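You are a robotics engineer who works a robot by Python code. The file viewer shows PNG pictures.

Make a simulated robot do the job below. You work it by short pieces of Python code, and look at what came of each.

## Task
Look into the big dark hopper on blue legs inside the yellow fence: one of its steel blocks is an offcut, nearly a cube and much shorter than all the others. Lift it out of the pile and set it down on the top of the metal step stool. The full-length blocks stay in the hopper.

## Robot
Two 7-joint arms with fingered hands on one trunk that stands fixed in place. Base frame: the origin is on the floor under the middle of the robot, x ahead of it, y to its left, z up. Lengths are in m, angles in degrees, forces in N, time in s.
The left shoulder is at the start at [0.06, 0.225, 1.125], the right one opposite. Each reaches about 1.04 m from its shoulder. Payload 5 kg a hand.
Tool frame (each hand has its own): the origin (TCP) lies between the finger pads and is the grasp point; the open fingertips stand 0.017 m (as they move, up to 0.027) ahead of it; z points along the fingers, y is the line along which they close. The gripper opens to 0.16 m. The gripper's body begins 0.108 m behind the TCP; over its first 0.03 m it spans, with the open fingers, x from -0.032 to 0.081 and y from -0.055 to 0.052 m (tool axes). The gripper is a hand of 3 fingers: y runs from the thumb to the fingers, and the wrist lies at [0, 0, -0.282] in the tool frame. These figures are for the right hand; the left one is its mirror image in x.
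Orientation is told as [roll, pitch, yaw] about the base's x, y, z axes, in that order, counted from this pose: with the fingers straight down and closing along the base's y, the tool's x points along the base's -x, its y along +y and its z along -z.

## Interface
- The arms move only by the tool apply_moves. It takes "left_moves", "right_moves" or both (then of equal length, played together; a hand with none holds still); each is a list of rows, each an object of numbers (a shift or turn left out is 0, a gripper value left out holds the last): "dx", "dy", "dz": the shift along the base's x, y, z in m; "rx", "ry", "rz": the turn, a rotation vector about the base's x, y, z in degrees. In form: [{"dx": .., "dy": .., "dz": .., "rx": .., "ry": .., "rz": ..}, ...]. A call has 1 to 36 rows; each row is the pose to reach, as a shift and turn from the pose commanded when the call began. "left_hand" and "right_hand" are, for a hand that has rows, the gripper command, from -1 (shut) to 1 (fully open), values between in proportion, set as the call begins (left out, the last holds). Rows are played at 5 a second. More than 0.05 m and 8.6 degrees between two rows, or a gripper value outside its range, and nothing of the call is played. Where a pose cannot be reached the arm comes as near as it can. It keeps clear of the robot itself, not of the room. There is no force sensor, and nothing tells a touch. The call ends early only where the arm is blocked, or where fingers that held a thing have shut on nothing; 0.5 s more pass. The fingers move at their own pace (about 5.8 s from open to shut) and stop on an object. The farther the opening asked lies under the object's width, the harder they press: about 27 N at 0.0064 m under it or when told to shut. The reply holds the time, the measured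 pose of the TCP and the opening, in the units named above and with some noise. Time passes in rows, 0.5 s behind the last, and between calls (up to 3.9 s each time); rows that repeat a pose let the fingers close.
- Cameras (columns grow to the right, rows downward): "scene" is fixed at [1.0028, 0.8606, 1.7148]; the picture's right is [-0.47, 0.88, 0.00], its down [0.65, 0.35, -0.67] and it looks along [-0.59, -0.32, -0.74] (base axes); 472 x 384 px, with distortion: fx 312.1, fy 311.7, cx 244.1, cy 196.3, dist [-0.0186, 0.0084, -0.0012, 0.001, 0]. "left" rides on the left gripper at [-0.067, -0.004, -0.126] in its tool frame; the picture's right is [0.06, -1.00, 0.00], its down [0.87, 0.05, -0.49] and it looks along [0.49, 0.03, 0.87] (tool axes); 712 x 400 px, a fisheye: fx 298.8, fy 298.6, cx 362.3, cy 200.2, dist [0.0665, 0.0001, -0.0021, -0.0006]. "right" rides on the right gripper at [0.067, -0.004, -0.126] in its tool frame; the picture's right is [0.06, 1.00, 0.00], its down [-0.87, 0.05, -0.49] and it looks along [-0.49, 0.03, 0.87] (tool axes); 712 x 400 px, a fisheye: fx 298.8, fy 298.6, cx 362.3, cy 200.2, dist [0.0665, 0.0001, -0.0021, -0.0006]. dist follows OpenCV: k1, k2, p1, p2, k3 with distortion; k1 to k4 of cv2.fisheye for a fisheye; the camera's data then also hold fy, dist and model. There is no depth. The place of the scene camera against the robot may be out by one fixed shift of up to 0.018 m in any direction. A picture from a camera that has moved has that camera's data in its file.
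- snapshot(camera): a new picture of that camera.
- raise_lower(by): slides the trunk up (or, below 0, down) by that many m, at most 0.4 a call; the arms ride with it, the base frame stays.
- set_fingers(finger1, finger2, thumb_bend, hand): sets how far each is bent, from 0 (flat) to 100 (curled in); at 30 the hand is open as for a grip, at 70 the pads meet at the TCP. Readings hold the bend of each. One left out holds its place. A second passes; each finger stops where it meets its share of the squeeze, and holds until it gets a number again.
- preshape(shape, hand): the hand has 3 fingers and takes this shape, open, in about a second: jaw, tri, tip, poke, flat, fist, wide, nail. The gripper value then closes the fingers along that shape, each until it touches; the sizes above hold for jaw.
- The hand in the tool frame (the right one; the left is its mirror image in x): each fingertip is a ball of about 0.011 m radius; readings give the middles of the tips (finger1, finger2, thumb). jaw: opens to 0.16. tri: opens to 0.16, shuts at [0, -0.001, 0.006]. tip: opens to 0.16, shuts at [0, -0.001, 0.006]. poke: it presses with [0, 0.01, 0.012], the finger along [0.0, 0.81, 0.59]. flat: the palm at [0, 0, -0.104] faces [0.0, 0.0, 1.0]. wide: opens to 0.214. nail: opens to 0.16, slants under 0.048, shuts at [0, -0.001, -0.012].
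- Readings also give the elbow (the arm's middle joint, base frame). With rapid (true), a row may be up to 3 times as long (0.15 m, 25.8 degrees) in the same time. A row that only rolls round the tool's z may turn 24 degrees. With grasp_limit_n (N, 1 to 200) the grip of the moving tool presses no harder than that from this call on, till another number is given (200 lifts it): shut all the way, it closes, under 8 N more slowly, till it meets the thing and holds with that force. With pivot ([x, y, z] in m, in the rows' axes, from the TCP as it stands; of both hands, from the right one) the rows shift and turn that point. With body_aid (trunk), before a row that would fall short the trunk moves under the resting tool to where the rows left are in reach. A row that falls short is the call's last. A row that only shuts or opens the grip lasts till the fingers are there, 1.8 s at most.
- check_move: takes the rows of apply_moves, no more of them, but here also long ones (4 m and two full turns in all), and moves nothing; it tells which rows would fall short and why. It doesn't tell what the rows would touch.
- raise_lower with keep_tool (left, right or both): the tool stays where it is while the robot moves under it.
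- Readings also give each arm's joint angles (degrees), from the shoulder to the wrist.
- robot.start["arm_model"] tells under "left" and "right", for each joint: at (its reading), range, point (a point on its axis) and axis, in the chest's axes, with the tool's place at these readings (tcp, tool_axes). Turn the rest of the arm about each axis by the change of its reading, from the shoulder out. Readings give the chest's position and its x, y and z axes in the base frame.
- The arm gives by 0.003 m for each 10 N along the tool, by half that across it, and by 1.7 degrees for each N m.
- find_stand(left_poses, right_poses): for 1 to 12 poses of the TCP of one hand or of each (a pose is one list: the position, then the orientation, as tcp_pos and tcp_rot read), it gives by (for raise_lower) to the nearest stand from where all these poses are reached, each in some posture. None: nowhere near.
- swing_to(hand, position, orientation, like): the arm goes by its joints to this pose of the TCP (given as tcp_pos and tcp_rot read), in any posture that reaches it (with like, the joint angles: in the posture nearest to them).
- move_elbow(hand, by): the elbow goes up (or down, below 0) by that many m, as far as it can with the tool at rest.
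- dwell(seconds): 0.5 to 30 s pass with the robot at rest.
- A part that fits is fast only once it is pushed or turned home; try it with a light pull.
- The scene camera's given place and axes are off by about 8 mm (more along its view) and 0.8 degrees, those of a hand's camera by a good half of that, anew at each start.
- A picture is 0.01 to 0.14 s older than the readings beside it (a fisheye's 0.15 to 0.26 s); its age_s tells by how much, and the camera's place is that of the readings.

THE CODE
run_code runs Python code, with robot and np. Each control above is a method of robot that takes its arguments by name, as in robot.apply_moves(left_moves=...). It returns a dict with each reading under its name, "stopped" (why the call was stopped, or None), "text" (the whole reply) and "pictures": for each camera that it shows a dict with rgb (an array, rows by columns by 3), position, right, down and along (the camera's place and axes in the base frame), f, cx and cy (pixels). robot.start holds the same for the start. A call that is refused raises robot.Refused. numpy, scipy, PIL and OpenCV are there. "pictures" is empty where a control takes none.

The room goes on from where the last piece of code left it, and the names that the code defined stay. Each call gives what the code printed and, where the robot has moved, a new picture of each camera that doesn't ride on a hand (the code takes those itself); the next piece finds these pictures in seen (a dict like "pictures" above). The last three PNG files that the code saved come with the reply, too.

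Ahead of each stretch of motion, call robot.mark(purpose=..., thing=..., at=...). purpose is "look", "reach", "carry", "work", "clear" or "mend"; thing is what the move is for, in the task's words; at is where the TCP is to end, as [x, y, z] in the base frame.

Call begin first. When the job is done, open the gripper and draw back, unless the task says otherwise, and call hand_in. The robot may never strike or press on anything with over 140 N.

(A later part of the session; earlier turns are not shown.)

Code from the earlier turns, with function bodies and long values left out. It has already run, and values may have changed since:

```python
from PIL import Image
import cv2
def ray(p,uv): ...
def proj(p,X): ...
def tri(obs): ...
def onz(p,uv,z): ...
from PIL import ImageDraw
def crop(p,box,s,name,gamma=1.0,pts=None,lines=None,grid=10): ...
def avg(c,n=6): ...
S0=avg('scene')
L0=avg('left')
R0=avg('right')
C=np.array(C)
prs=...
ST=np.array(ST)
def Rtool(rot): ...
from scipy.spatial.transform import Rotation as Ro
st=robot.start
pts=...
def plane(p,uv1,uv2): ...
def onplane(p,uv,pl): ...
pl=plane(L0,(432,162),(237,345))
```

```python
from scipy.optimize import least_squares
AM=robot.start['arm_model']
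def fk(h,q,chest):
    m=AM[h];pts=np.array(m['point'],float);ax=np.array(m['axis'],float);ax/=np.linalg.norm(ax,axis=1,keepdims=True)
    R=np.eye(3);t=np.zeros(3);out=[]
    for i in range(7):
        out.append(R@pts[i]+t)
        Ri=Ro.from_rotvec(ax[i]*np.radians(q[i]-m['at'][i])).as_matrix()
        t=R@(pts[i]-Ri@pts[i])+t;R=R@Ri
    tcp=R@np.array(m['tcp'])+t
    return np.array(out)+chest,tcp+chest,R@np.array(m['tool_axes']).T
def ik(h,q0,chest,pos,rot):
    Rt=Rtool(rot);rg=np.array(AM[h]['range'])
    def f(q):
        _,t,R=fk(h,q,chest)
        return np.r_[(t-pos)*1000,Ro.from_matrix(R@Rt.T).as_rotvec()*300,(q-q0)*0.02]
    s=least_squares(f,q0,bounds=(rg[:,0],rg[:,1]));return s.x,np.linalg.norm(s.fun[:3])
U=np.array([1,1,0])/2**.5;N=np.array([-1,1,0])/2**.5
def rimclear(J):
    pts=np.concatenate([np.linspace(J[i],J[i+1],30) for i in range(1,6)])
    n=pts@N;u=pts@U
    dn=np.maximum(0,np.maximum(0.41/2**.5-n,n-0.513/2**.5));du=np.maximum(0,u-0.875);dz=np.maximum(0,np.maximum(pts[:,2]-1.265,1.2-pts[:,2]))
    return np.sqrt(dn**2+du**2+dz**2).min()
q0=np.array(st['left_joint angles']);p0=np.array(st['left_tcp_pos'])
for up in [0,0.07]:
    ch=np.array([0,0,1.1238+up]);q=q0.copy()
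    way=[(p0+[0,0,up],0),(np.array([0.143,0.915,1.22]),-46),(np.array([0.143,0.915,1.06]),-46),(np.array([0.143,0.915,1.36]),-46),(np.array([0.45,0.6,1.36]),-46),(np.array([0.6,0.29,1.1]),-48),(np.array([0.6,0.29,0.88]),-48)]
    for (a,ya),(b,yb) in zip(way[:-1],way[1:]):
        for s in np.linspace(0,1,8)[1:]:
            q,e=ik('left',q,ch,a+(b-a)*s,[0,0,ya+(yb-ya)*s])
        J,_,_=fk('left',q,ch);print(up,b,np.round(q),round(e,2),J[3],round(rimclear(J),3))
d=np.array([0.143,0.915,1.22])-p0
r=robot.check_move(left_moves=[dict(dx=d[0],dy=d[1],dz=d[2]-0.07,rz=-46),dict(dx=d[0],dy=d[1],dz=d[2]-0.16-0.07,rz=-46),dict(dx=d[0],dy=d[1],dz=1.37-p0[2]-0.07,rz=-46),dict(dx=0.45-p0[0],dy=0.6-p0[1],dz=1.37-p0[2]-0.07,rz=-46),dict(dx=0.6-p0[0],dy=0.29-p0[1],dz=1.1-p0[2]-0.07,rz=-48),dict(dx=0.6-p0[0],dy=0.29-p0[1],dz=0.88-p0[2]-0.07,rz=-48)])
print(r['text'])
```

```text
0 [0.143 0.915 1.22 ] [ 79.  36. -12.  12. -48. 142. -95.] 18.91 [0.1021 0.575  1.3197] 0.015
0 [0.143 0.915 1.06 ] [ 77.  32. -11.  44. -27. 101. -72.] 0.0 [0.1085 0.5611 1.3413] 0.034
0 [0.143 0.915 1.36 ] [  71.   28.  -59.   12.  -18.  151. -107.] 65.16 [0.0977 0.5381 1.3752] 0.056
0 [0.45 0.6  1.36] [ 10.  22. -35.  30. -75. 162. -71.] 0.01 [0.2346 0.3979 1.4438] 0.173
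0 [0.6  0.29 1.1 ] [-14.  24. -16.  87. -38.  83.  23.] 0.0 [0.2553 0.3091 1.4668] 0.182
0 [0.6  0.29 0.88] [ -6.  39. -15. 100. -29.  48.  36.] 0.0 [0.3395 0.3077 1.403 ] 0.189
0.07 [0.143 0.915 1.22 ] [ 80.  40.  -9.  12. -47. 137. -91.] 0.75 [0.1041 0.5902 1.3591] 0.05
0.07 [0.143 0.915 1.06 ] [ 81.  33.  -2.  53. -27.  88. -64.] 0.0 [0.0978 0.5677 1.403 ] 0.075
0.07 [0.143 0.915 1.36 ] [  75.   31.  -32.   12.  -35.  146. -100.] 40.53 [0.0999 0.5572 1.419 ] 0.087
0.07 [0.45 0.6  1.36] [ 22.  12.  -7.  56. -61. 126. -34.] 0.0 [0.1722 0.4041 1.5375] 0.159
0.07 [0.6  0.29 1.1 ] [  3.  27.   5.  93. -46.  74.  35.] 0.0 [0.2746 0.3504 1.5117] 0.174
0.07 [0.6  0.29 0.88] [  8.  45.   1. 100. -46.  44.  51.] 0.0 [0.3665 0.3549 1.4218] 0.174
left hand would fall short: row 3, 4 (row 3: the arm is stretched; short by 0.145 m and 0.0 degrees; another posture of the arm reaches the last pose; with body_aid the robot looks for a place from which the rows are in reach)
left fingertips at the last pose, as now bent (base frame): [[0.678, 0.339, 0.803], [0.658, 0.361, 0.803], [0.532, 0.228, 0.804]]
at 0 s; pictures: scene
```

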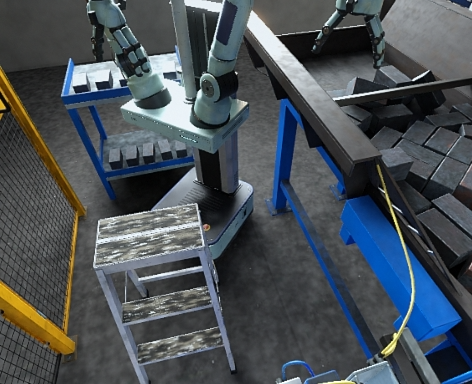

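```python
for uv in [(432,162),(441,173),(418,159)]:
    X=onz(L0,uv,1.10);print('bar end',X,X@N,X@U)
for uv in [(215,12),(317,87),(405,163),(480,232),(515,262)]:
    X=onz(L0,uv,0.95);Y=onz(L0,uv,1.02);print('wall foot',X,X@N,Y@N)
for uv in [(364,0),(440,68),(519,159),(653,363)]:
    X=onz(L0,uv,1.26);print('rim in',X,X@N)
for uv in [(513,0),(600,125),(678,343)]:
    X=onz(L0,uv,1.26);print('rim out',X,X@N)
print('cube n',C@N,'u',C@U)
# box fit
sg={'a':(1,-1,1),'b':(-1,-1,1),'c':(-1,1,1),'d':(1,1,1),'a0':(1,-1,-1),'b0':(-1,-1,-1),'c0':(-1,1,-1),'d0':(1,1,-1)}
obs=[(L0,'a',(177.5,20.5)),(L0,'b',(218.5,51.5)),(L0,'c',(188,107.8)),(L0,'d',(148.3,77.5)),(L0,'a0',(204.5,21.5)),(L0,'b0',(241,49)),(L0,'c0',(212,97.5)),
(S0,'a',(388.5,166.5)),(S0,'c',(398.5,146.3)),(S0,'d',(412.8,161)),(S0,'d0',(404.5,179))]
def boxpt(x,k): return x[:3]+Ro.from_euler('xyz',x[3:6],degrees=True).apply(np.array(sg[k])*x[6:9]/2)
s=least_squares(lambda x:np.concatenate([proj(p,boxpt(x,k))[0]-uv for p,k,uv in obs]),[0.143,0.915,1.06,0,0,45,.072,.086,.072])
print(s.x,s.fun);BX=s.x
# arm thickness from scene
J,_,_=fk('left',q0,np.array([0,0,1.1238]));print(proj(S0,J[:4]),(J[:4]-S0['position'])@S0['along'])
crop(S0,(170,0,280,140),8,'a.png',0.7,pts=proj(S0,J[:4]))
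```

```text
bar end [-0.0146  0.5981  1.1   ] 0.4332522600167352 0.41256154478480367
bar end [-0.0313  0.5849  1.1   ] 0.43571627521305 0.39152144544085343
bar end [-0.0095  0.617   1.1   ] 0.44297536882399735 0.4295451061420102
wall foot [0.2235 0.9212 0.95  ] 0.49336784893548025 0.47840466042108204
wall foot [0.0718 0.7613 0.95  ] 0.4875378365530383 0.47337249919557256
wall foot [-0.0772  0.615   0.95  ] 0.4894119580465958 0.4749901426743715
wall foot [-0.2475  0.446   0.95  ] 0.49038164401262424 0.47582712479363165
wall foot [-0.3485  0.336   0.95  ] 0.4840087276124436 0.470326357265421
rim in [0.165  0.6777 1.26  ] 0.36254216807081646
rim in [0.12   0.6305 1.26  ] 0.3609757728026411
rim in [0.0526 0.5641 1.26  ] 0.3616678626325877
rim in [-0.4396  0.0581  1.26  ] 0.35192514606637426
rim out [0.1674 0.58   1.26  ] 0.29180555021913884
rim out [0.0817 0.4903 1.26  ] 0.28891500783834884
rim out [-0.3826  0.0128  1.26  ] 0.27956848091825237
cube n [0.5012 0.5039 0.589  0.5886] u [0.7845 0.7137 0.7107 0.7839]
[ 0.1438  0.9136  1.0563 -0.1042  0.1084 45.5775  0.0733  0.0894  0.0744] [-0.7737 -0.1324  0.5276  0.1268 -0.6015  0.0642  0.0812  0.5368 -0.3032
  0.2758  0.1968  0.1969 -0.2986 -0.4377 -1.1165  0.5836 -0.4887  0.1839
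  0.0692  0.1865 -1.0031 -0.1882]
[[205.9609 114.4707]
 [215.0382  82.4452]
 [219.3697  52.4618]
 [244.1    -36.2811]] [1.3363 1.199  1.1061 0.8813]
at 0 s; pictures: a.png
```

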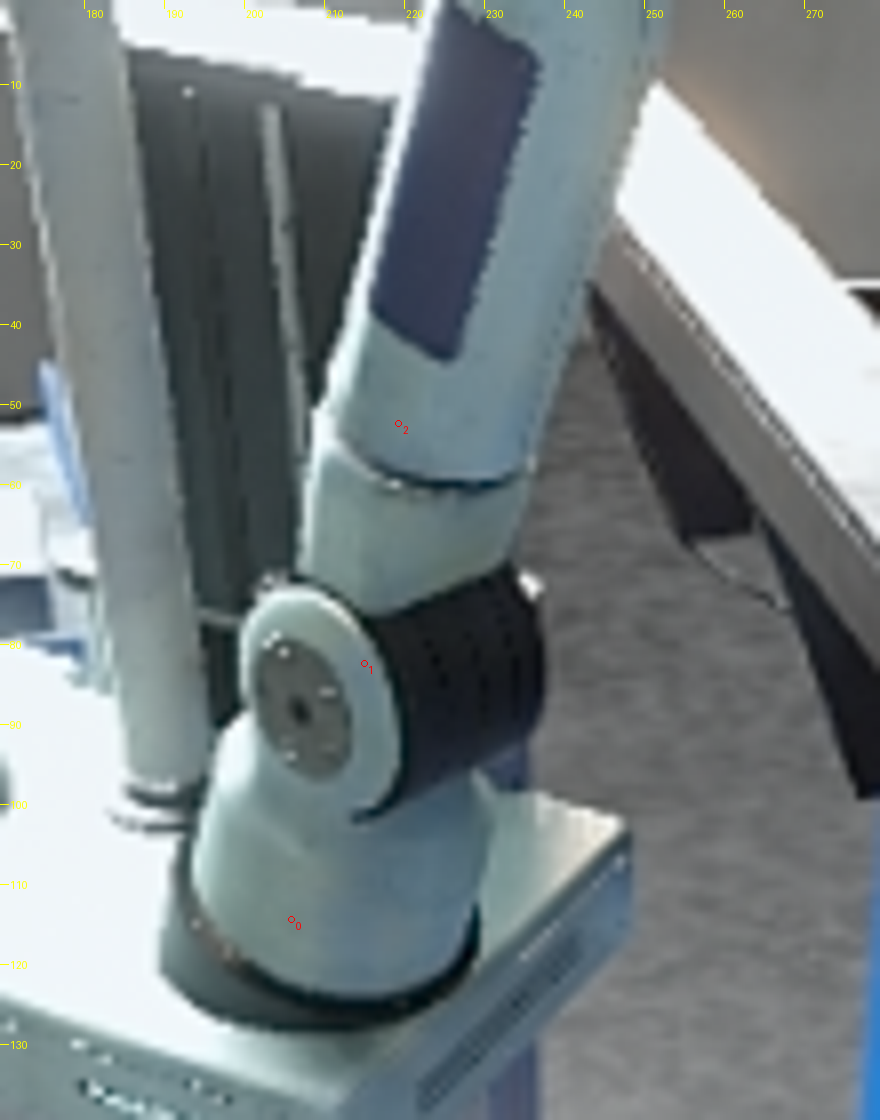

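```python
def rot_of(yaw,tilt):
    # lean about the closing axis; tilt>0 takes the wrist toward the camera side
    return (Ro.from_euler('z',yaw,degrees=True)*Ro.from_euler('y',tilt,degrees=True)).as_euler('xyz',degrees=True)
for up in [0.04,0.075]:
  for tilt in [0,5,8,12]:
    ch=np.array([0,0,1.1238+up]);q=q0.copy()
    a=p0+[0,0,up];b=np.array([0.144,0.914,1.06])
    for s in np.linspace(0,1,10)[1:]:
        q,e=ik('left',q,ch,a+(b-a)*s,rot_of(-45*s,tilt*s))
    J,t,R=fk('left',q,ch);cam=t+R@np.array([-0.083,0,-0.108])
    print(up,tilt,np.round(q),J[3],J[5],'arm gap',round(rimclear(J)-0.045,3),'cam gap',round((cam@N-(0.362+(1.26-cam[2])*0.47))*0.905,3))
print(robot.find_stand(left_poses=[[0.144,0.914,1.06,*rot_of(-45,8)],[0.144,0.914,1.2,*rot_of(-45,8)],[0.61,0.27,0.89,*rot_of(-90,8)]])['text'])
```

```text
0.04 0 [ 80.  32.  -3.  50. -28.  93. -65.] [0.0996 0.5633 1.3798] [0.144  0.914  1.3417] arm gap 0.013 cam gap 0.051
0.04 5 [ 78.  29.  -3.  57. -31.  85. -59.] [0.1042 0.5504 1.3979] [0.1613 0.8966 1.3406] arm gap 0.027 cam gap 0.039
0.04 8 [ 77.  28.  -2.  60. -33.  81. -55.] [0.1067 0.5434 1.407 ] [0.1717 0.8862 1.339 ] arm gap 0.033 cam gap 0.033
0.04 12 [ 76.  26.  -2.  64. -36.  76. -49.] [0.11   0.5348 1.4171] [0.1854 0.8725 1.3355] arm gap 0.041 cam gap 0.024
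0.075 0 [ 80.  33.  -3.  54. -26.  87. -63.] [0.0999 0.5675 1.408 ] [0.144  0.914  1.3417] arm gap 0.035 cam gap 0.051
0.075 5 [ 79.  31.  -3.  60. -29.  79. -56.] [0.1049 0.5559 1.425 ] [0.1613 0.8966 1.3406] arm gap 0.046 cam gap 0.039
0.075 8 [ 78.  29.  -2.  63. -31.  75. -52.] [0.1078 0.5495 1.4335] [0.1717 0.8862 1.339 ] arm gap 0.052 cam gap 0.033
0.075 12 [ 76.  28.  -2.  67. -35.  71. -46.] [0.1115 0.5418 1.443 ] [0.1854 0.8725 1.3355] arm gap 0.058 cam gap 0.024
by: None
at 0 s; pictures: scene
```

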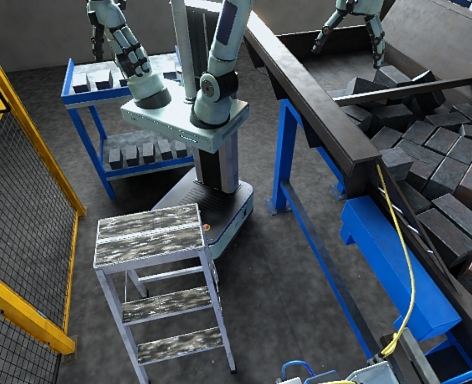

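```python
for ps in [[0.144,0.914,1.06,*rot_of(-45,8)],[0.144,0.914,1.06,*rot_of(-45,0)],[0.144,0.914,1.15,*rot_of(-45,8)],[0.144,0.914,1.2,*rot_of(-45,8)],[0.61,0.27,0.89,*rot_of(-90,8)],[0.61,0.27,0.89,*rot_of(-48,8)],[0.61,0.27,0.89,*rot_of(-138,8)],[0.58,0.305,0.89,*rot_of(-48,8)]]:
    ps=[float(v) for v in ps]
    print(np.round(ps,3),robot.find_stand(left_poses=[ps])['text'])
```

```text
[  0.144   0.914   1.06    0.      8.    -45.   ] by: 0.0
[  0.144   0.914   1.06    0.      0.    -45.   ] by: None
[  0.144   0.914   1.15    0.      8.    -45.   ] by: None
[  0.144   0.914   1.2     0.      8.    -45.   ] by: None
[  0.61   0.27   0.89   0.     8.   -90.  ] by: 0.0
[  0.61   0.27   0.89  -0.     8.   -48.  ] by: 0.0
[   0.61    0.27    0.89    0.      8.   -138.  ] by: 0.0
[  0.58    0.305   0.89   -0.      8.    -48.   ] by: 0.0
at 0 s; pictures: scene
```

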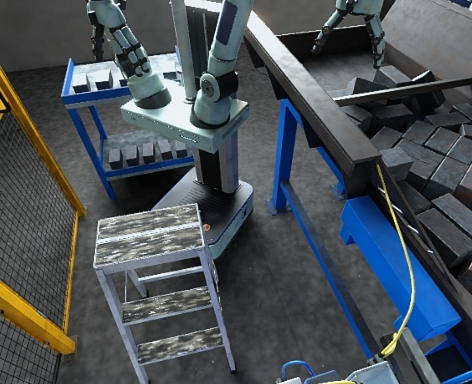

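```python
robot.mark(purpose='reach',thing='the offcut steel block in the hopper',at=[0.144,0.914,1.06])
r=robot.raise_lower(by=0.075);print(r['text'])
cur=r
L1=avg('left');R1=avg('right')
crop(L1,(140,0,350,150),6,'a.png',0.7)
crop(L1,(0,0,712,400),2,'b.png',0.7,grid=20)
crop(R1,(340,90,540,270),6,'c.png',0.8)
```

```text
time_s: 1.5
left_tcp_pos: [0.07, 0.6857, 1.4095]
left_tcp_rot: [0.0, 0.0, 0.1]
left_width: 0.16
left_shape: jaw
left_bend: [30.0, 30.0, 30.0]
left_fingertips: [[-0.0149, 0.0915, 0.0063], [0.0147, 0.0906, 0.0059], [0.0, -0.0919, 0.0047]]
left_joint angles: [77.1, -8.2, -8.2, 66.8, -47.5, 126.5, -41.2]
left_elbow: [0.0487, 0.3467, 1.5862]
right_tcp_pos: [0.3632, 0.0612, 1.3679]
right_tcp_rot: [0.1, 0.1, 0.0]
right_width: 0.1599
right_shape: jaw
right_bend: [30.0, 30.0, 30.0]
right_fingertips: [[0.015, 0.0904, 0.006], [-0.0152, 0.0904, 0.0054], [0.0007, -0.0921, 0.0047]]
right_joint angles: [-44.9, 19.3, 12.8, 84.3, -53.0, 115.3, -69.4]
right_elbow: [0.1717, -0.2324, 1.5859]
trunk travel left (down, up): [-0.588, 0.002]
chest position: [-0.0001, 0.0008, 1.199]
chest axes: [[1.0, 0.0, -0.0001], [0.0, 1.0, -0.0003], [0.0001, 0.0003, 1.0]]
at 1 s; pictures: scene, a.png, b.png, c.png
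```

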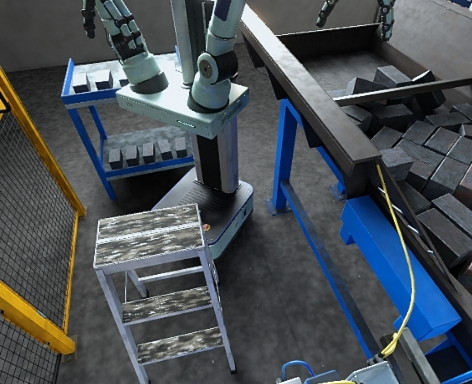

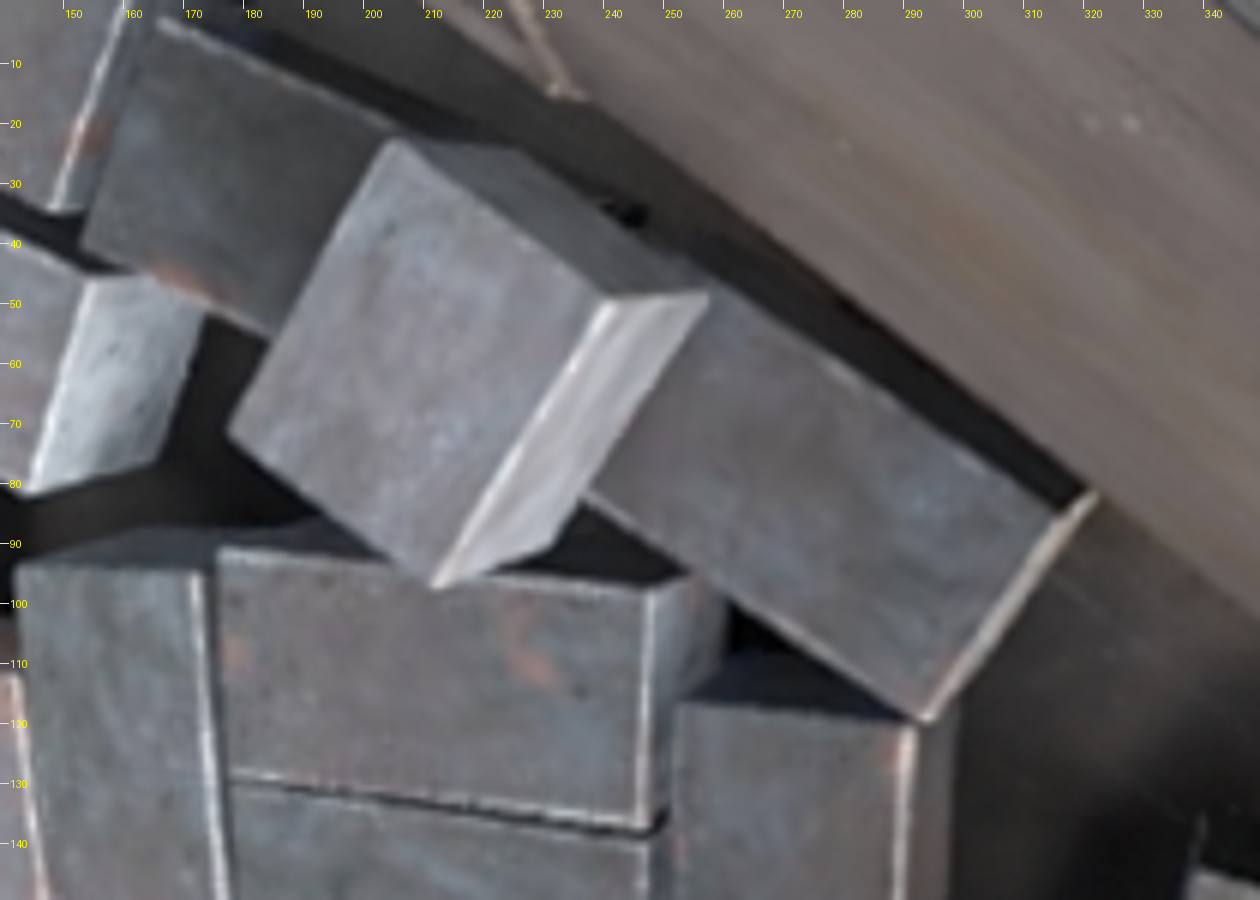

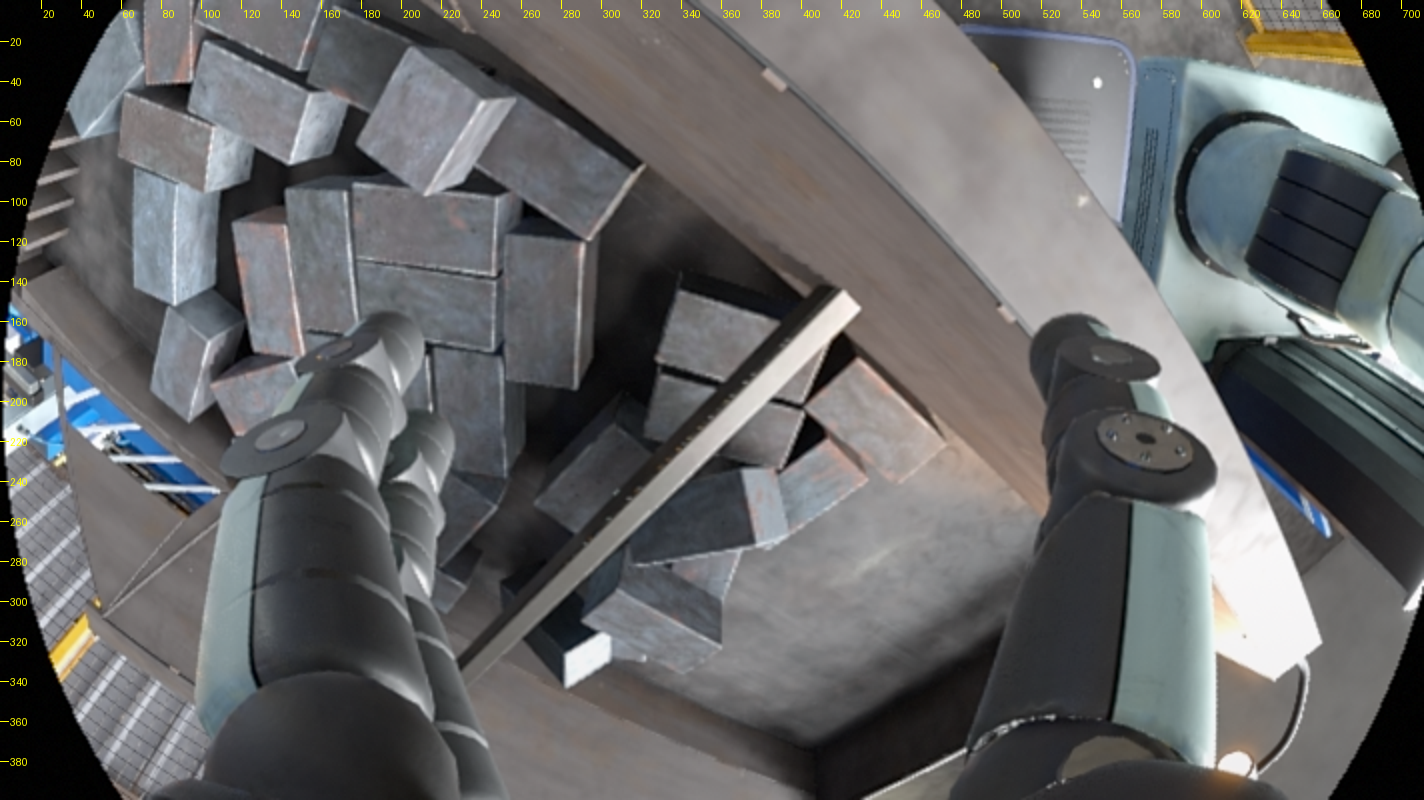

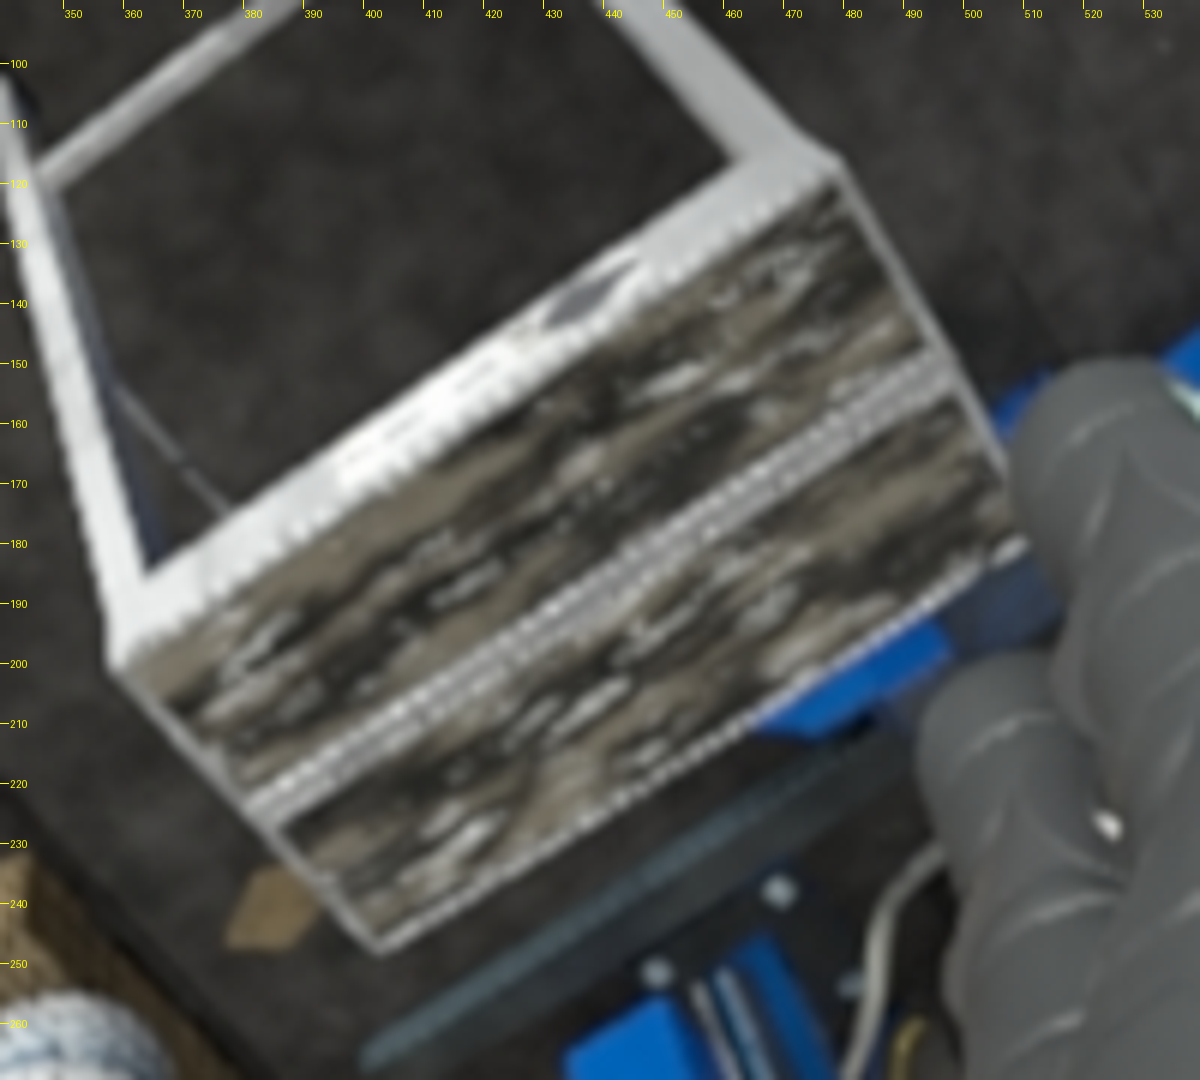

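```python
for a,b in [((177.5,20.5),(204.5,22.7)),((218.5,51.5),(240,49.5)),((188,107.8),(211.5,97.3)),((148.3,77.5),(177.3,71.5)),((586.5,118),(540.5,99.5)),((678,343),(660.5,321)),((441,173),(430,154)),((283.5,131),(293.5,119.5)),((212,11),(233,15))]:
    X,e=tri([(L0,a),(L1,b)]);print(X,round(X@N,3),e)
for a,b in [((176,91),(248,98)),((290,120),(288,193)),((142,93),(152,163)),((101,20),(154,46)),((60,45),(105,62))]:
    print('len',np.linalg.norm(onz(L1,a,1.02)-onz(L1,b,1.02)))
def Rb(yaw,tilt): return Ro.from_euler('xyz',[0,tilt,yaw],degrees=True)
from scipy.spatial.transform import Slerp
from math import comb
def bez(P,s):
    P=np.array(P,float);n=len(P)-1
    return sum(comb(n,i)*(1-s)**(n-i)*s**i*P[i] for i in range(n+1))
def mkrows(p0,R0_,ps,Rs):
    out=[]
    for p,R in zip(ps,Rs):
        d=np.array(p)-p0;v=(R*R0_.inv()).as_rotvec(degrees=True)
        out.append(dict(dx=float(d[0]),dy=float(d[1]),dz=float(d[2]),rx=float(v[0]),ry=float(v[1]),rz=float(v[2])))
    return out
def ease(n,a=0.3):
    t=np.linspace(0,1,1001);v=np.minimum(1,np.minimum(t,1-t)/a);s=np.cumsum(v);s/=s[-1]
    return np.interp(np.arange(1,n+1)/n,t,s)
def path(P,n,a=0.3):
    ss=np.linspace(0,1,400);pts=np.array([bez(P,s) for s in ss]);L=np.r_[0,np.cumsum(np.linalg.norm(np.diff(pts,axis=0),axis=1))]
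    e=ease(n,a);return np.array([bez(P,np.interp(x*L[-1],L,ss)) for x in e]),e
pc=np.array(cur['left_tcp_pos']);Rc=Ro.from_euler('xyz',cur['left_tcp_rot'],degrees=True)
Rg=Rb(-44.5,7);hov=np.array([0.152,0.905,1.16])
ps,e=path([pc,[0.11,0.80,1.36],[0.158,0.897,1.25],hov],14)
sl=Slerp([0,1],Ro.concatenate([Rc,Rg]));Rs=[sl(min(1,x*1.15)) for x in e]
rows=mkrows(pc,Rc,ps,Rs)
q=np.array(cur['left_joint angles']);ch=np.array([0,0,1.199])
for p,R in zip(ps,Rs):
    q,er=ik('left',q,ch,p,R.as_euler('xyz',degrees=True));J,t,Rm=fk('left',q,ch)
    print(p,round(p@N,3),np.round(q),round(er,1),round(rimclear(J)-.045,3))
print(robot.check_move(left_moves=rows+mkrows(pc,Rc,[[0.144,0.914,1.06]],[Rg]))['text'])
```

```text
[0.1988 0.9058 1.0971] 0.5 [array([-0.1,  1.2]), array([ 0.1, -1. ])]
[0.1496 0.8622 1.0829] 0.504 [array([0.1, 0.9]), array([-0. , -0.8])]
[0.0835 0.9259 1.0808] 0.596 [array([0.2, 0.6]), array([-0.2, -0.5])]
[0.1364 0.9658 1.1002] 0.587 [array([0.2, 1.3]), array([-0.2, -1.2])]
[0.0854 0.5055 1.2586] 0.297 [array([-0.6,  1.4]), array([ 0.4, -1.2])]
[-0.4153 -0.0271  1.2477] 0.274 [array([-0.4,  0.4]), array([ 0.4, -0.4])]
[-0.0404  0.5805  1.081 ] 0.439 [array([-0.4,  0.2]), array([ 0.3, -0.2])]
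[0.0106 0.8178 0.9927] 0.571 [array([0.3, 0.3]), array([-0.3, -0.3])]
[0.2065 0.8759 1.0562] 0.473 [array([-0.3,  1.1]), array([ 0.2, -0.9])]
len 0.14721057607761043
len 0.14835889002103272
len 0.1498015584411136
len 0.14616214801416463
len 0.14818910324491688
[0.0713 0.6895 1.4078] 0.437 [ 77.  -8.  -8.  66. -48. 126. -42.] 0.0 0.114
[0.0754 0.7008 1.4026] 0.442 [ 77.  -6.  -8.  65. -47. 126. -43.] 0.0 0.112
[0.0821 0.7192 1.393 ] 0.45 [ 76.  -3.  -8.  63. -47. 125. -44.] 0.0 0.11
[0.0915 0.744  1.3782] 0.461 [ 76.   0.  -7.  60. -46. 123. -47.] 0.0 0.106
[0.1026 0.7723 1.3584] 0.474 [ 76.   4.  -7.  57. -46. 121. -50.] 0.0 0.101
[0.1134 0.7991 1.3363] 0.485 [ 76.   8.  -6.  55. -45. 118. -52.] 0.0 0.096
[0.1237 0.8242 1.312 ] 0.495 [ 75.  12.  -5.  52. -44. 115. -55.] 0.0 0.09
[0.1332 0.8473 1.2855] 0.505 [ 76.  16.  -4.  51. -43. 112. -58.] 0.0 0.084
[0.1415 0.868  1.2567] 0.514 [ 76.  19.  -3.  50. -42. 108. -60.] 0.0 0.078
[0.1481 0.8855 1.2257] 0.521 [ 76.  22.  -2.  50. -41. 103. -62.] 0.0 0.072
[0.1516 0.8969 1.1979] 0.527 [ 76.  24.  -1.  51. -40.  98. -62.] 0.0 0.068
[0.1525 0.9025 1.177 ] 0.53 [ 77.  25.  -1.  52. -38.  95. -60.] 0.0 0.065
[0.1522 0.9046 1.1642] 0.532 [ 77.  25.  -1.  53. -38.  93. -59.] 0.0 0.063
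[0.152 0.905 1.16 ] 0.532 [ 77.  25.  -1.  54. -37.  93. -59.] 0.0 0.063
every row is in reach
left fingertips at the last pose, as now bent (base frame): [[0.218, 0.968, 1.053], [0.196, 0.989, 1.056], [0.079, 0.848, 1.055]]
at 1 s; pictures: scene
```

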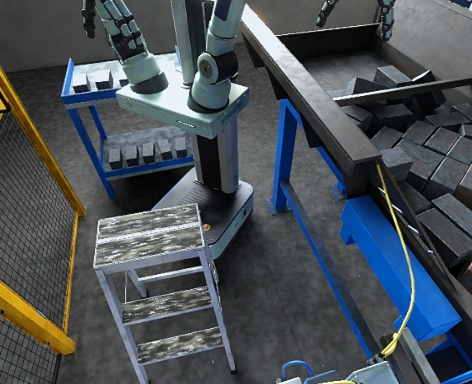

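```python
robot.mark(purpose='reach',thing='the offcut steel block in the hopper',at=[float(v) for v in hov])
r=robot.apply_moves(left_moves=rows,left_hand=0.5);print(r['text']);cur=r
cmdp,cmdR=hov.copy(),Rg
L2=avg('left');S2=avg('scene')
E=[('a','b'),('b','c'),('c','d'),('d','a'),('a','a0'),('b','b0'),('a0','b0')]
crop(L2,(0,0,712,400),2,'a.png',0.7,grid=20,lines=[proj(L2,[boxpt(BX,a),boxpt(BX,b)]) for a,b in E])
crop(L2,(270,40,450,240),6,'b.png',0.7)
crop(S2,(300,0,472,220),6,'c.png',0.7)
```

```text
time_s: 4.7
left_tcp_pos: [0.1499, 0.9044, 1.1583]
left_tcp_rot: [-0.1, 6.9, -44.7]
left_width: 0.1181
left_shape: jaw
left_bend: [40.0, 40.0, 41.0]
left_fingertips: [[-0.0152, 0.0705, 0.0062], [0.0154, 0.0698, 0.0059], [-0.0002, -0.0726, 0.0052]]
left_joint angles: [77.2, 25.1, -1.2, 54.5, -36.9, 92.0, -59.1]
left_elbow: [0.1048, 0.5303, 1.4589]
right_tcp_pos: [0.3632, 0.0611, 1.3683]
right_tcp_rot: [0.1, 0.1, 0.0]
right_width: 0.1599
right_shape: jaw
right_bend: [30.0, 30.0, 30.0]
right_fingertips: [[0.015, 0.0904, 0.006], [-0.0152, 0.0904, 0.0054], [0.0007, -0.0921, 0.0047]]
right_joint angles: [-44.9, 19.3, 12.8, 84.2, -53.0, 115.3, -69.4]
right_elbow: [0.1717, -0.2324, 1.5859]
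left joints allow a turn about the tool's z of: [120.0, -310.0]
trunk travel left (down, up): [-0.588, 0.002]
chest position: [-0.0001, 0.0006, 1.1991]
chest axes: [[1.0, 0.0, 0.0], [0.0, 1.0, -0.0001], [0.0, 0.0001, 1.0]]
at 5 s; pictures: scene, a.png, b.png, c.png
```

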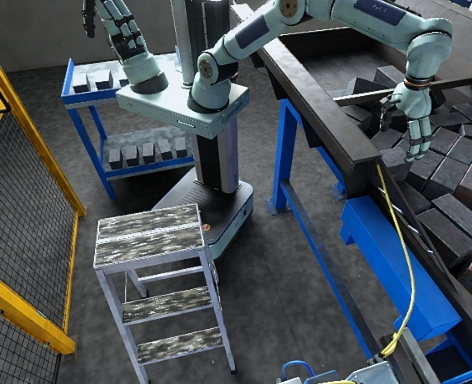

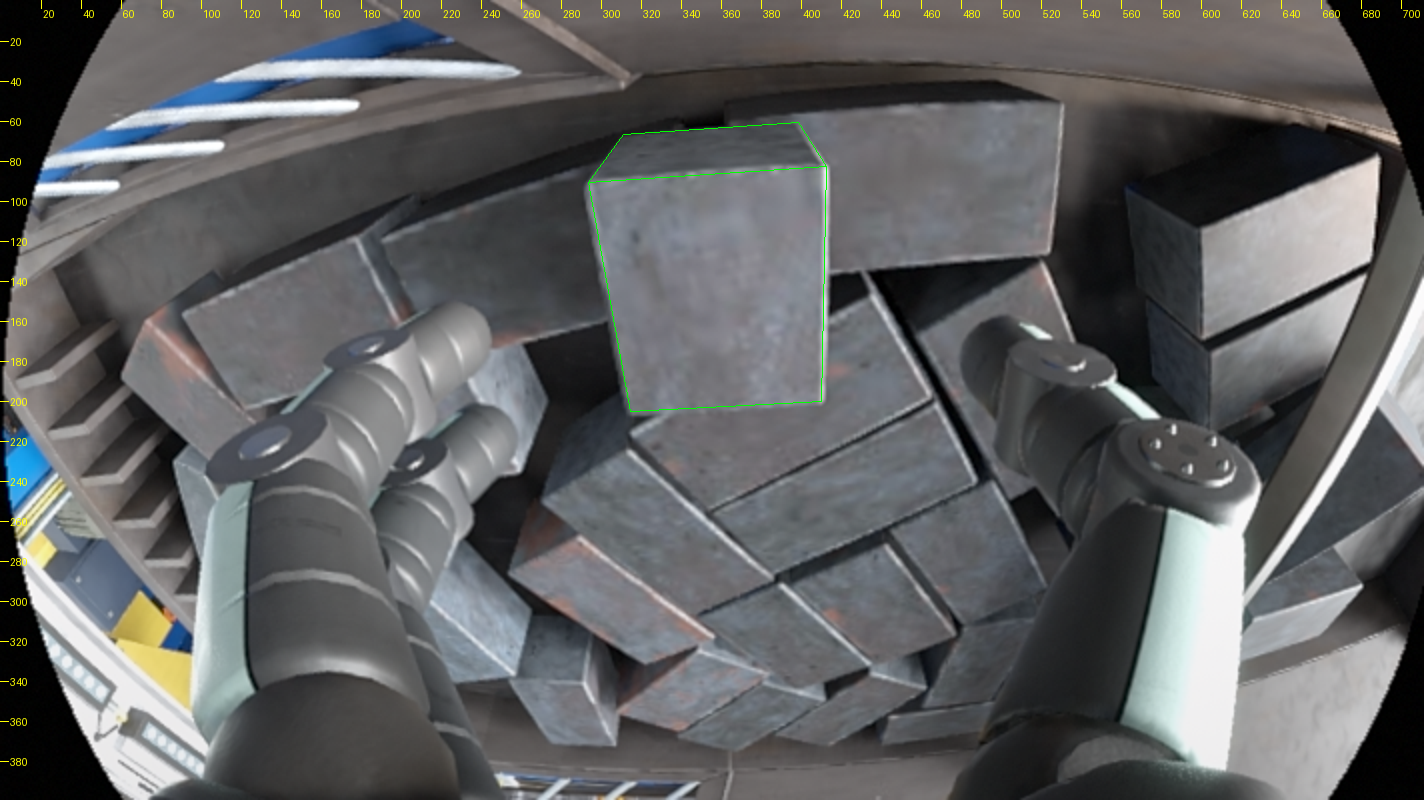

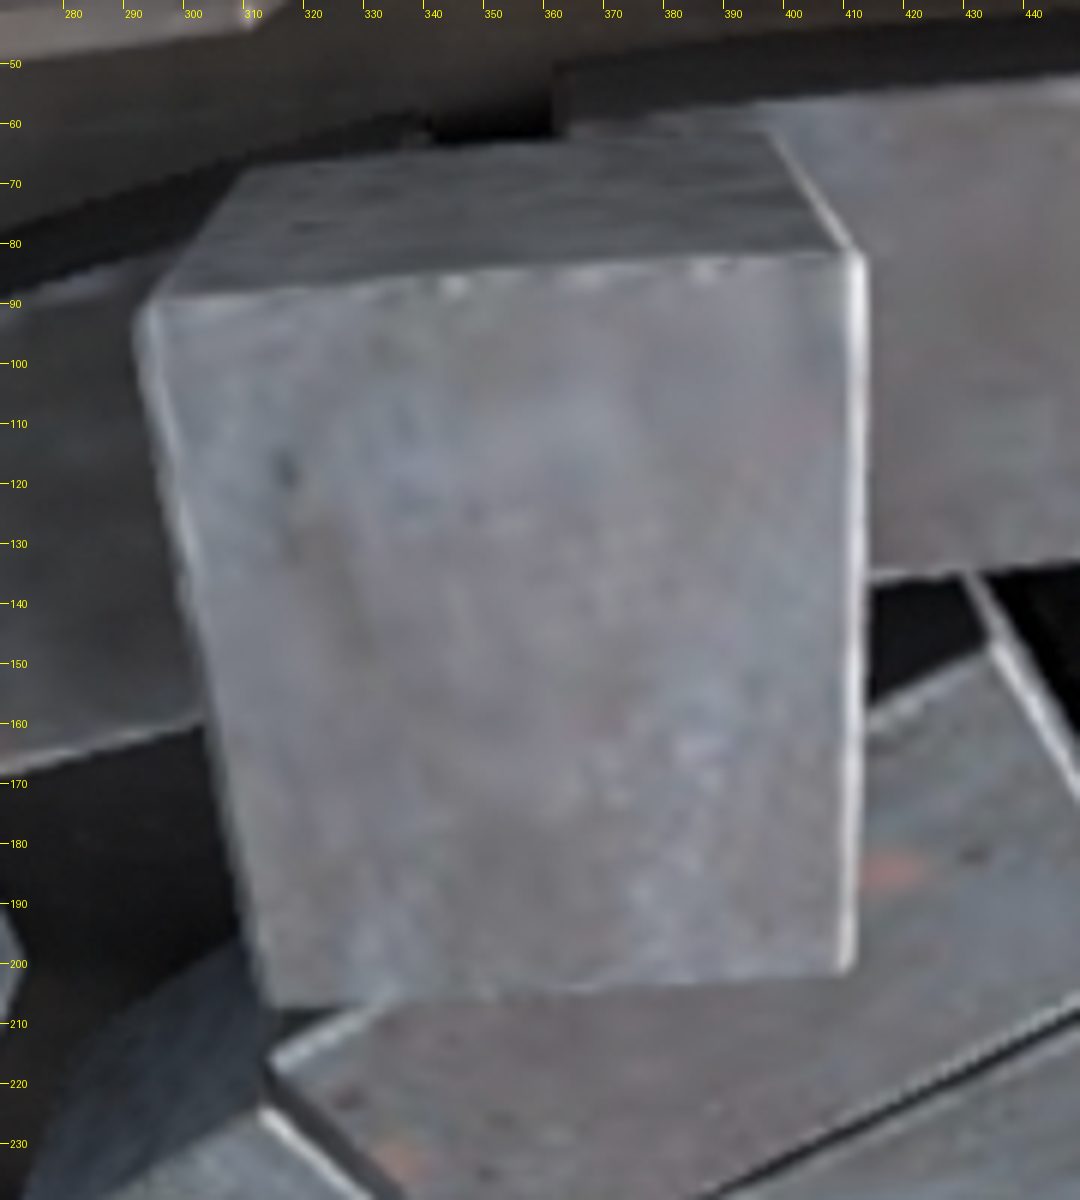

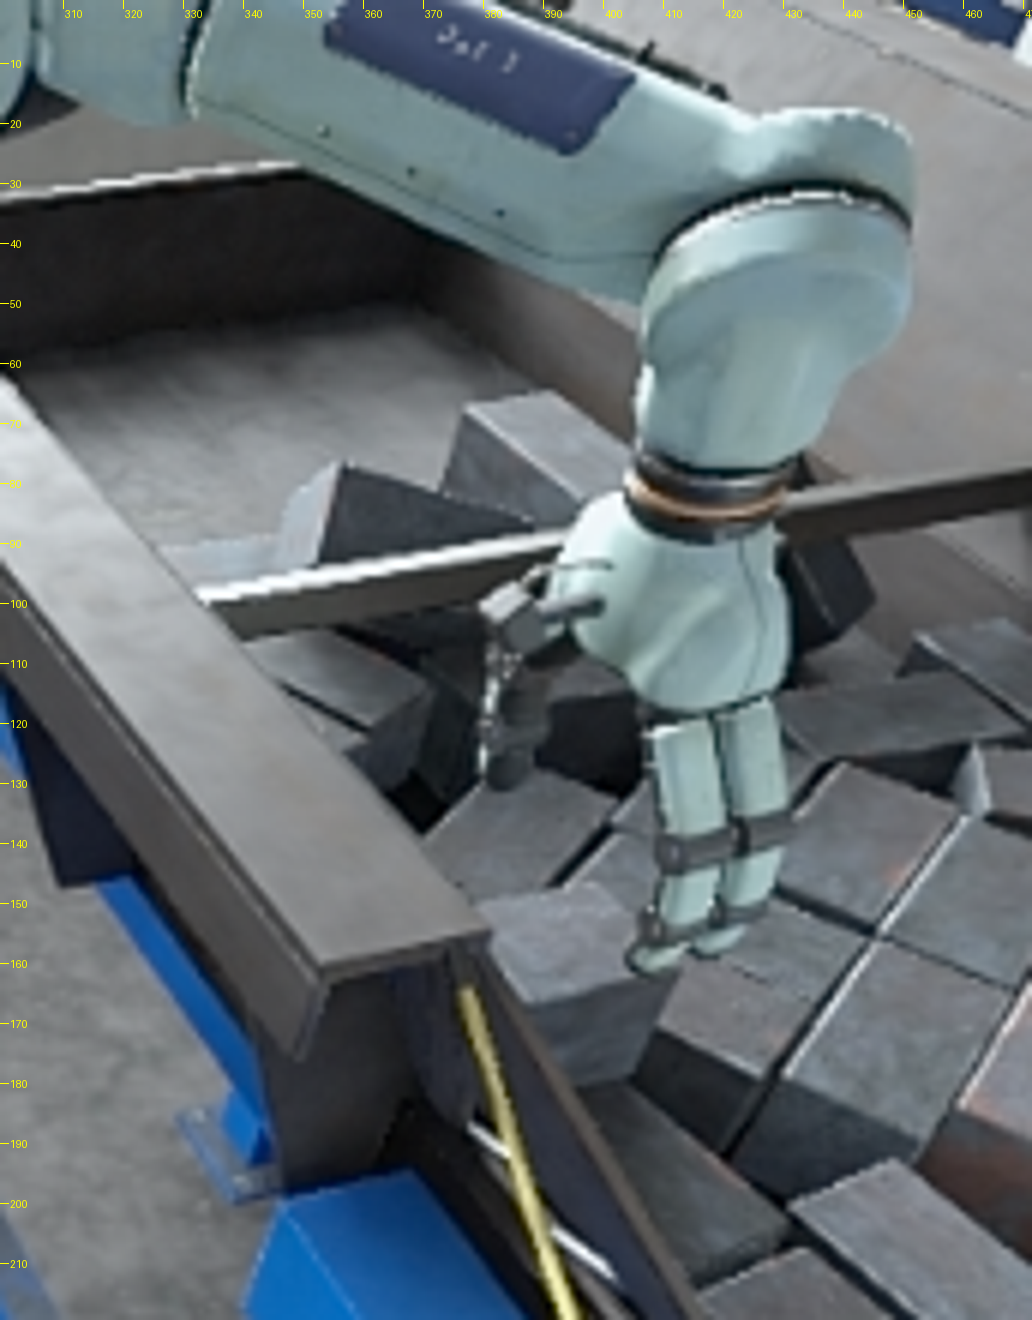

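```python
def tips(r,h='left'): return np.array(r[h+'_tcp_pos'])+np.array(r[h+'_fingertips'])@Rtool(r[h+'_tcp_rot']).T
def circ(p,c,rad=0.011):
    d=c-p['position'];d/=np.linalg.norm(d);a=np.cross(d,[0.3,0.2,1]);a/=np.linalg.norm(a);b=np.cross(d,a)
    t=np.linspace(0,2*np.pi,40);return proj(p,c+rad*(np.cos(t)[:,None]*a+np.sin(t)[:,None]*b))
T2=tips(cur);print(proj(L2,T2),proj(S2,T2))
crop(L2,(190,130,540,250),4,'a.png',0.7,lines=[circ(L2,c) for c in T2])
crop(S2,(365,105,440,175),12,'b.png',0.7,lines=[circ(S2,c) for c in T2])
obs2=obs+[(L1,'a',(204.5,22.7)),(L1,'b',(240,49.5)),(L1,'c',(211.5,97.3)),(L1,'d',(177.3,71.5)),(L1,'b0',(257.5,48)),(L1,'c0',(231.5,89.5)),(L1,'a0',(225,24)),
(L2,'a',(291,90.5)),(L2,'b',(414,81.5)),(L2,'c',(411.5,201.7)),(L2,'d',(313,207.5)),(L2,'a0',(310.5,67.5)),(L2,'b0',(398,60.5))]
def pert(p,e):
    M=np.stack([p['right'],p['down'],p['along']],1);M2=M@Ro.from_rotvec(np.radians(e[3:])).as_matrix()
    q=dict(p);q['position']=p['position']+M@e[:3];q['right'],q['down'],q['along']=M2.T;return q
def f(x):
    out=[proj(pert(p,x[15:21] if p is S0 else x[9:15]),boxpt(x,k))[0]-uv for p,k,uv in obs2]
    return np.r_[np.concatenate(out)/0.7,x[9:12]/0.003,x[12:15]/0.3,x[15:18]/0.01,x[18:21]/0.5]
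s=least_squares(f,np.r_[BX,np.zeros(12)],x_scale=np.r_[[.001]*3,[.1]*3,[.001]*6,[.1]*3,[.001]*3,[.1]*3]);print(s.x,np.abs(s.fun).max());BA=s.x
```

```text
[[220.2691 167.0548]
 [236.1329 217.9724]
 [501.553  179.2935]] [[406.9611 157.8391]
 [416.6239 154.5053]
 [382.1814 126.8733]]
[ 0.148   0.9097  1.0632 -0.2142 -0.1142 45.789   0.072   0.0871  0.0742
 -0.0002  0.      0.0001  0.7239 -0.031  -0.0174 -0.0018 -0.0014  0.0005
  0.1241 -0.1353 -0.0156] 2.4131133346204217
at 5 s; pictures: a.png, b.png
```

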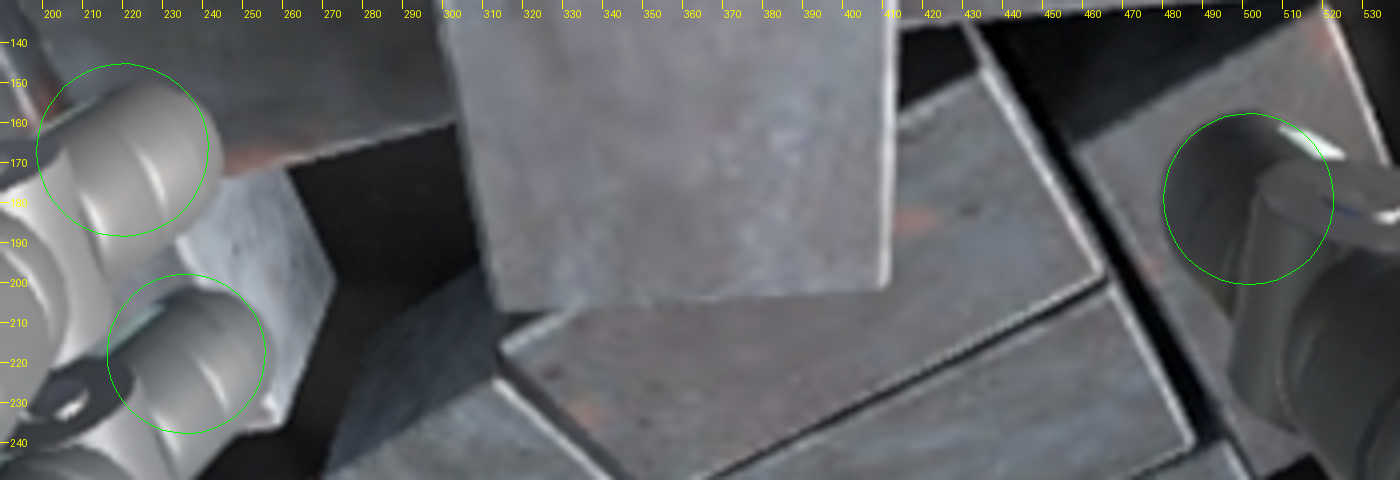

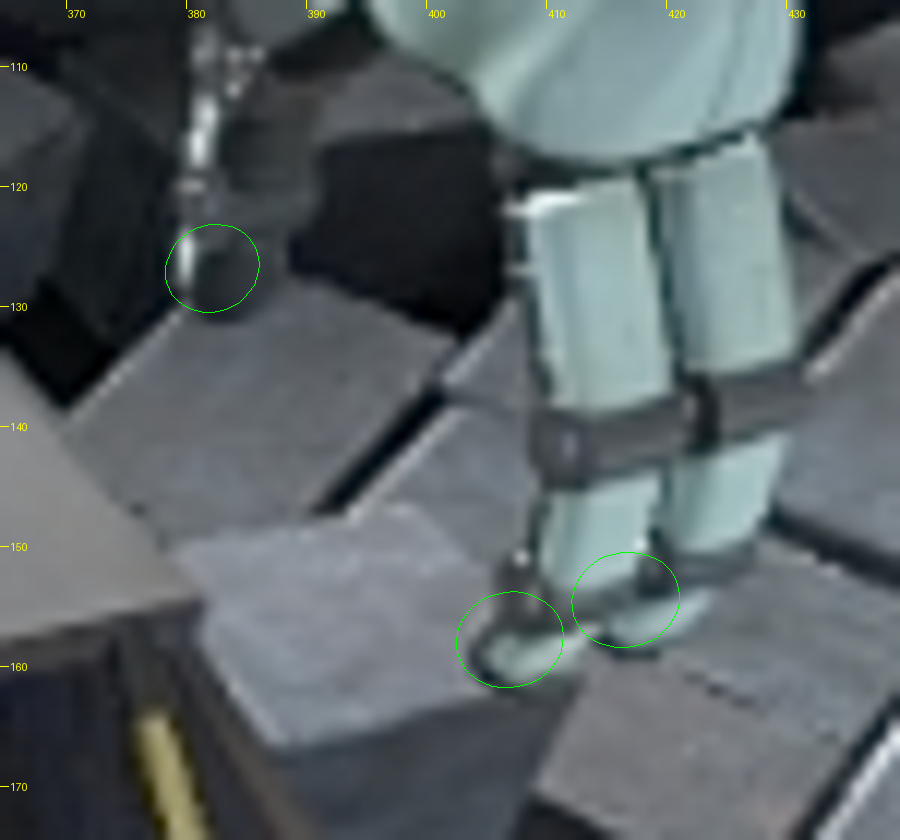

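```python
g=np.array([0.1462,0.9112,1.059]);Rg2=Rb(-44.3,7)
pc=np.array(cur['left_tcp_pos']);Rc=Ro.from_euler('xyz',cur['left_tcp_rot'],degrees=True)
ps,e=path([pc,g],8)
sl=Slerp([0,1],Ro.concatenate([Rc,Rg2]))
rows=mkrows(pc,Rc,ps,[sl(min(1,x)) for x in e])
robot.mark(purpose='reach',thing='the offcut steel block in the hopper',at=[float(v) for v in g])
r=robot.apply_moves(left_moves=rows,left_hand=0.25);print(r['text']);cur=r
L3=avg('left');S3=avg('scene')
crop(L3,(0,0,712,400),2,'a.png',0.7,grid=20,lines=[proj(pert(L3,BA[9:15]),[boxpt(BA,a),boxpt(BA,b)]) for a,b in E])
crop(S3,(200,0,472,220),5,'c.png',0.7)
```

```text
time_s: 6.7
left_tcp_pos: [0.1475, 0.9115, 1.0615]
left_tcp_rot: [0.0, 7.4, -44.1]
left_width: 0.099
left_shape: jaw
left_bend: [45.0, 45.0, 45.0]
left_fingertips: [[-0.0158, 0.0598, 0.0065], [0.0147, 0.0607, 0.0059], [0.0, -0.062, 0.0058]]
left_joint angles: [78.1, 29.3, -1.3, 62.5, -31.6, 76.4, -51.3]
left_elbow: [0.1049, 0.5533, 1.4327]
right_tcp_pos: [0.3631, 0.0612, 1.3684]
right_tcp_rot: [0.1, 0.1, 0.0]
right_width: 0.1599
right_shape: jaw
right_bend: [30.0, 30.0, 30.0]
right_fingertips: [[0.015, 0.0904, 0.006], [-0.0152, 0.0904, 0.0054], [0.0007, -0.0921, 0.0047]]
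right_joint angles: [-44.9, 19.3, 12.8, 84.2, -53.0, 115.3, -69.4]
right_elbow: [0.1717, -0.2324, 1.5859]
left joints allow a turn about the tool's z of: [130.0, -310.0]
trunk travel left (down, up): [-0.588, 0.002]
chest position: [-0.0002, 0.0007, 1.1991]
chest axes: [[1.0, 0.0, 0.0], [0.0, 1.0, -0.0002], [0.0, 0.0002, 1.0]]
at 7 s; pictures: scene, a.png, c.png
```

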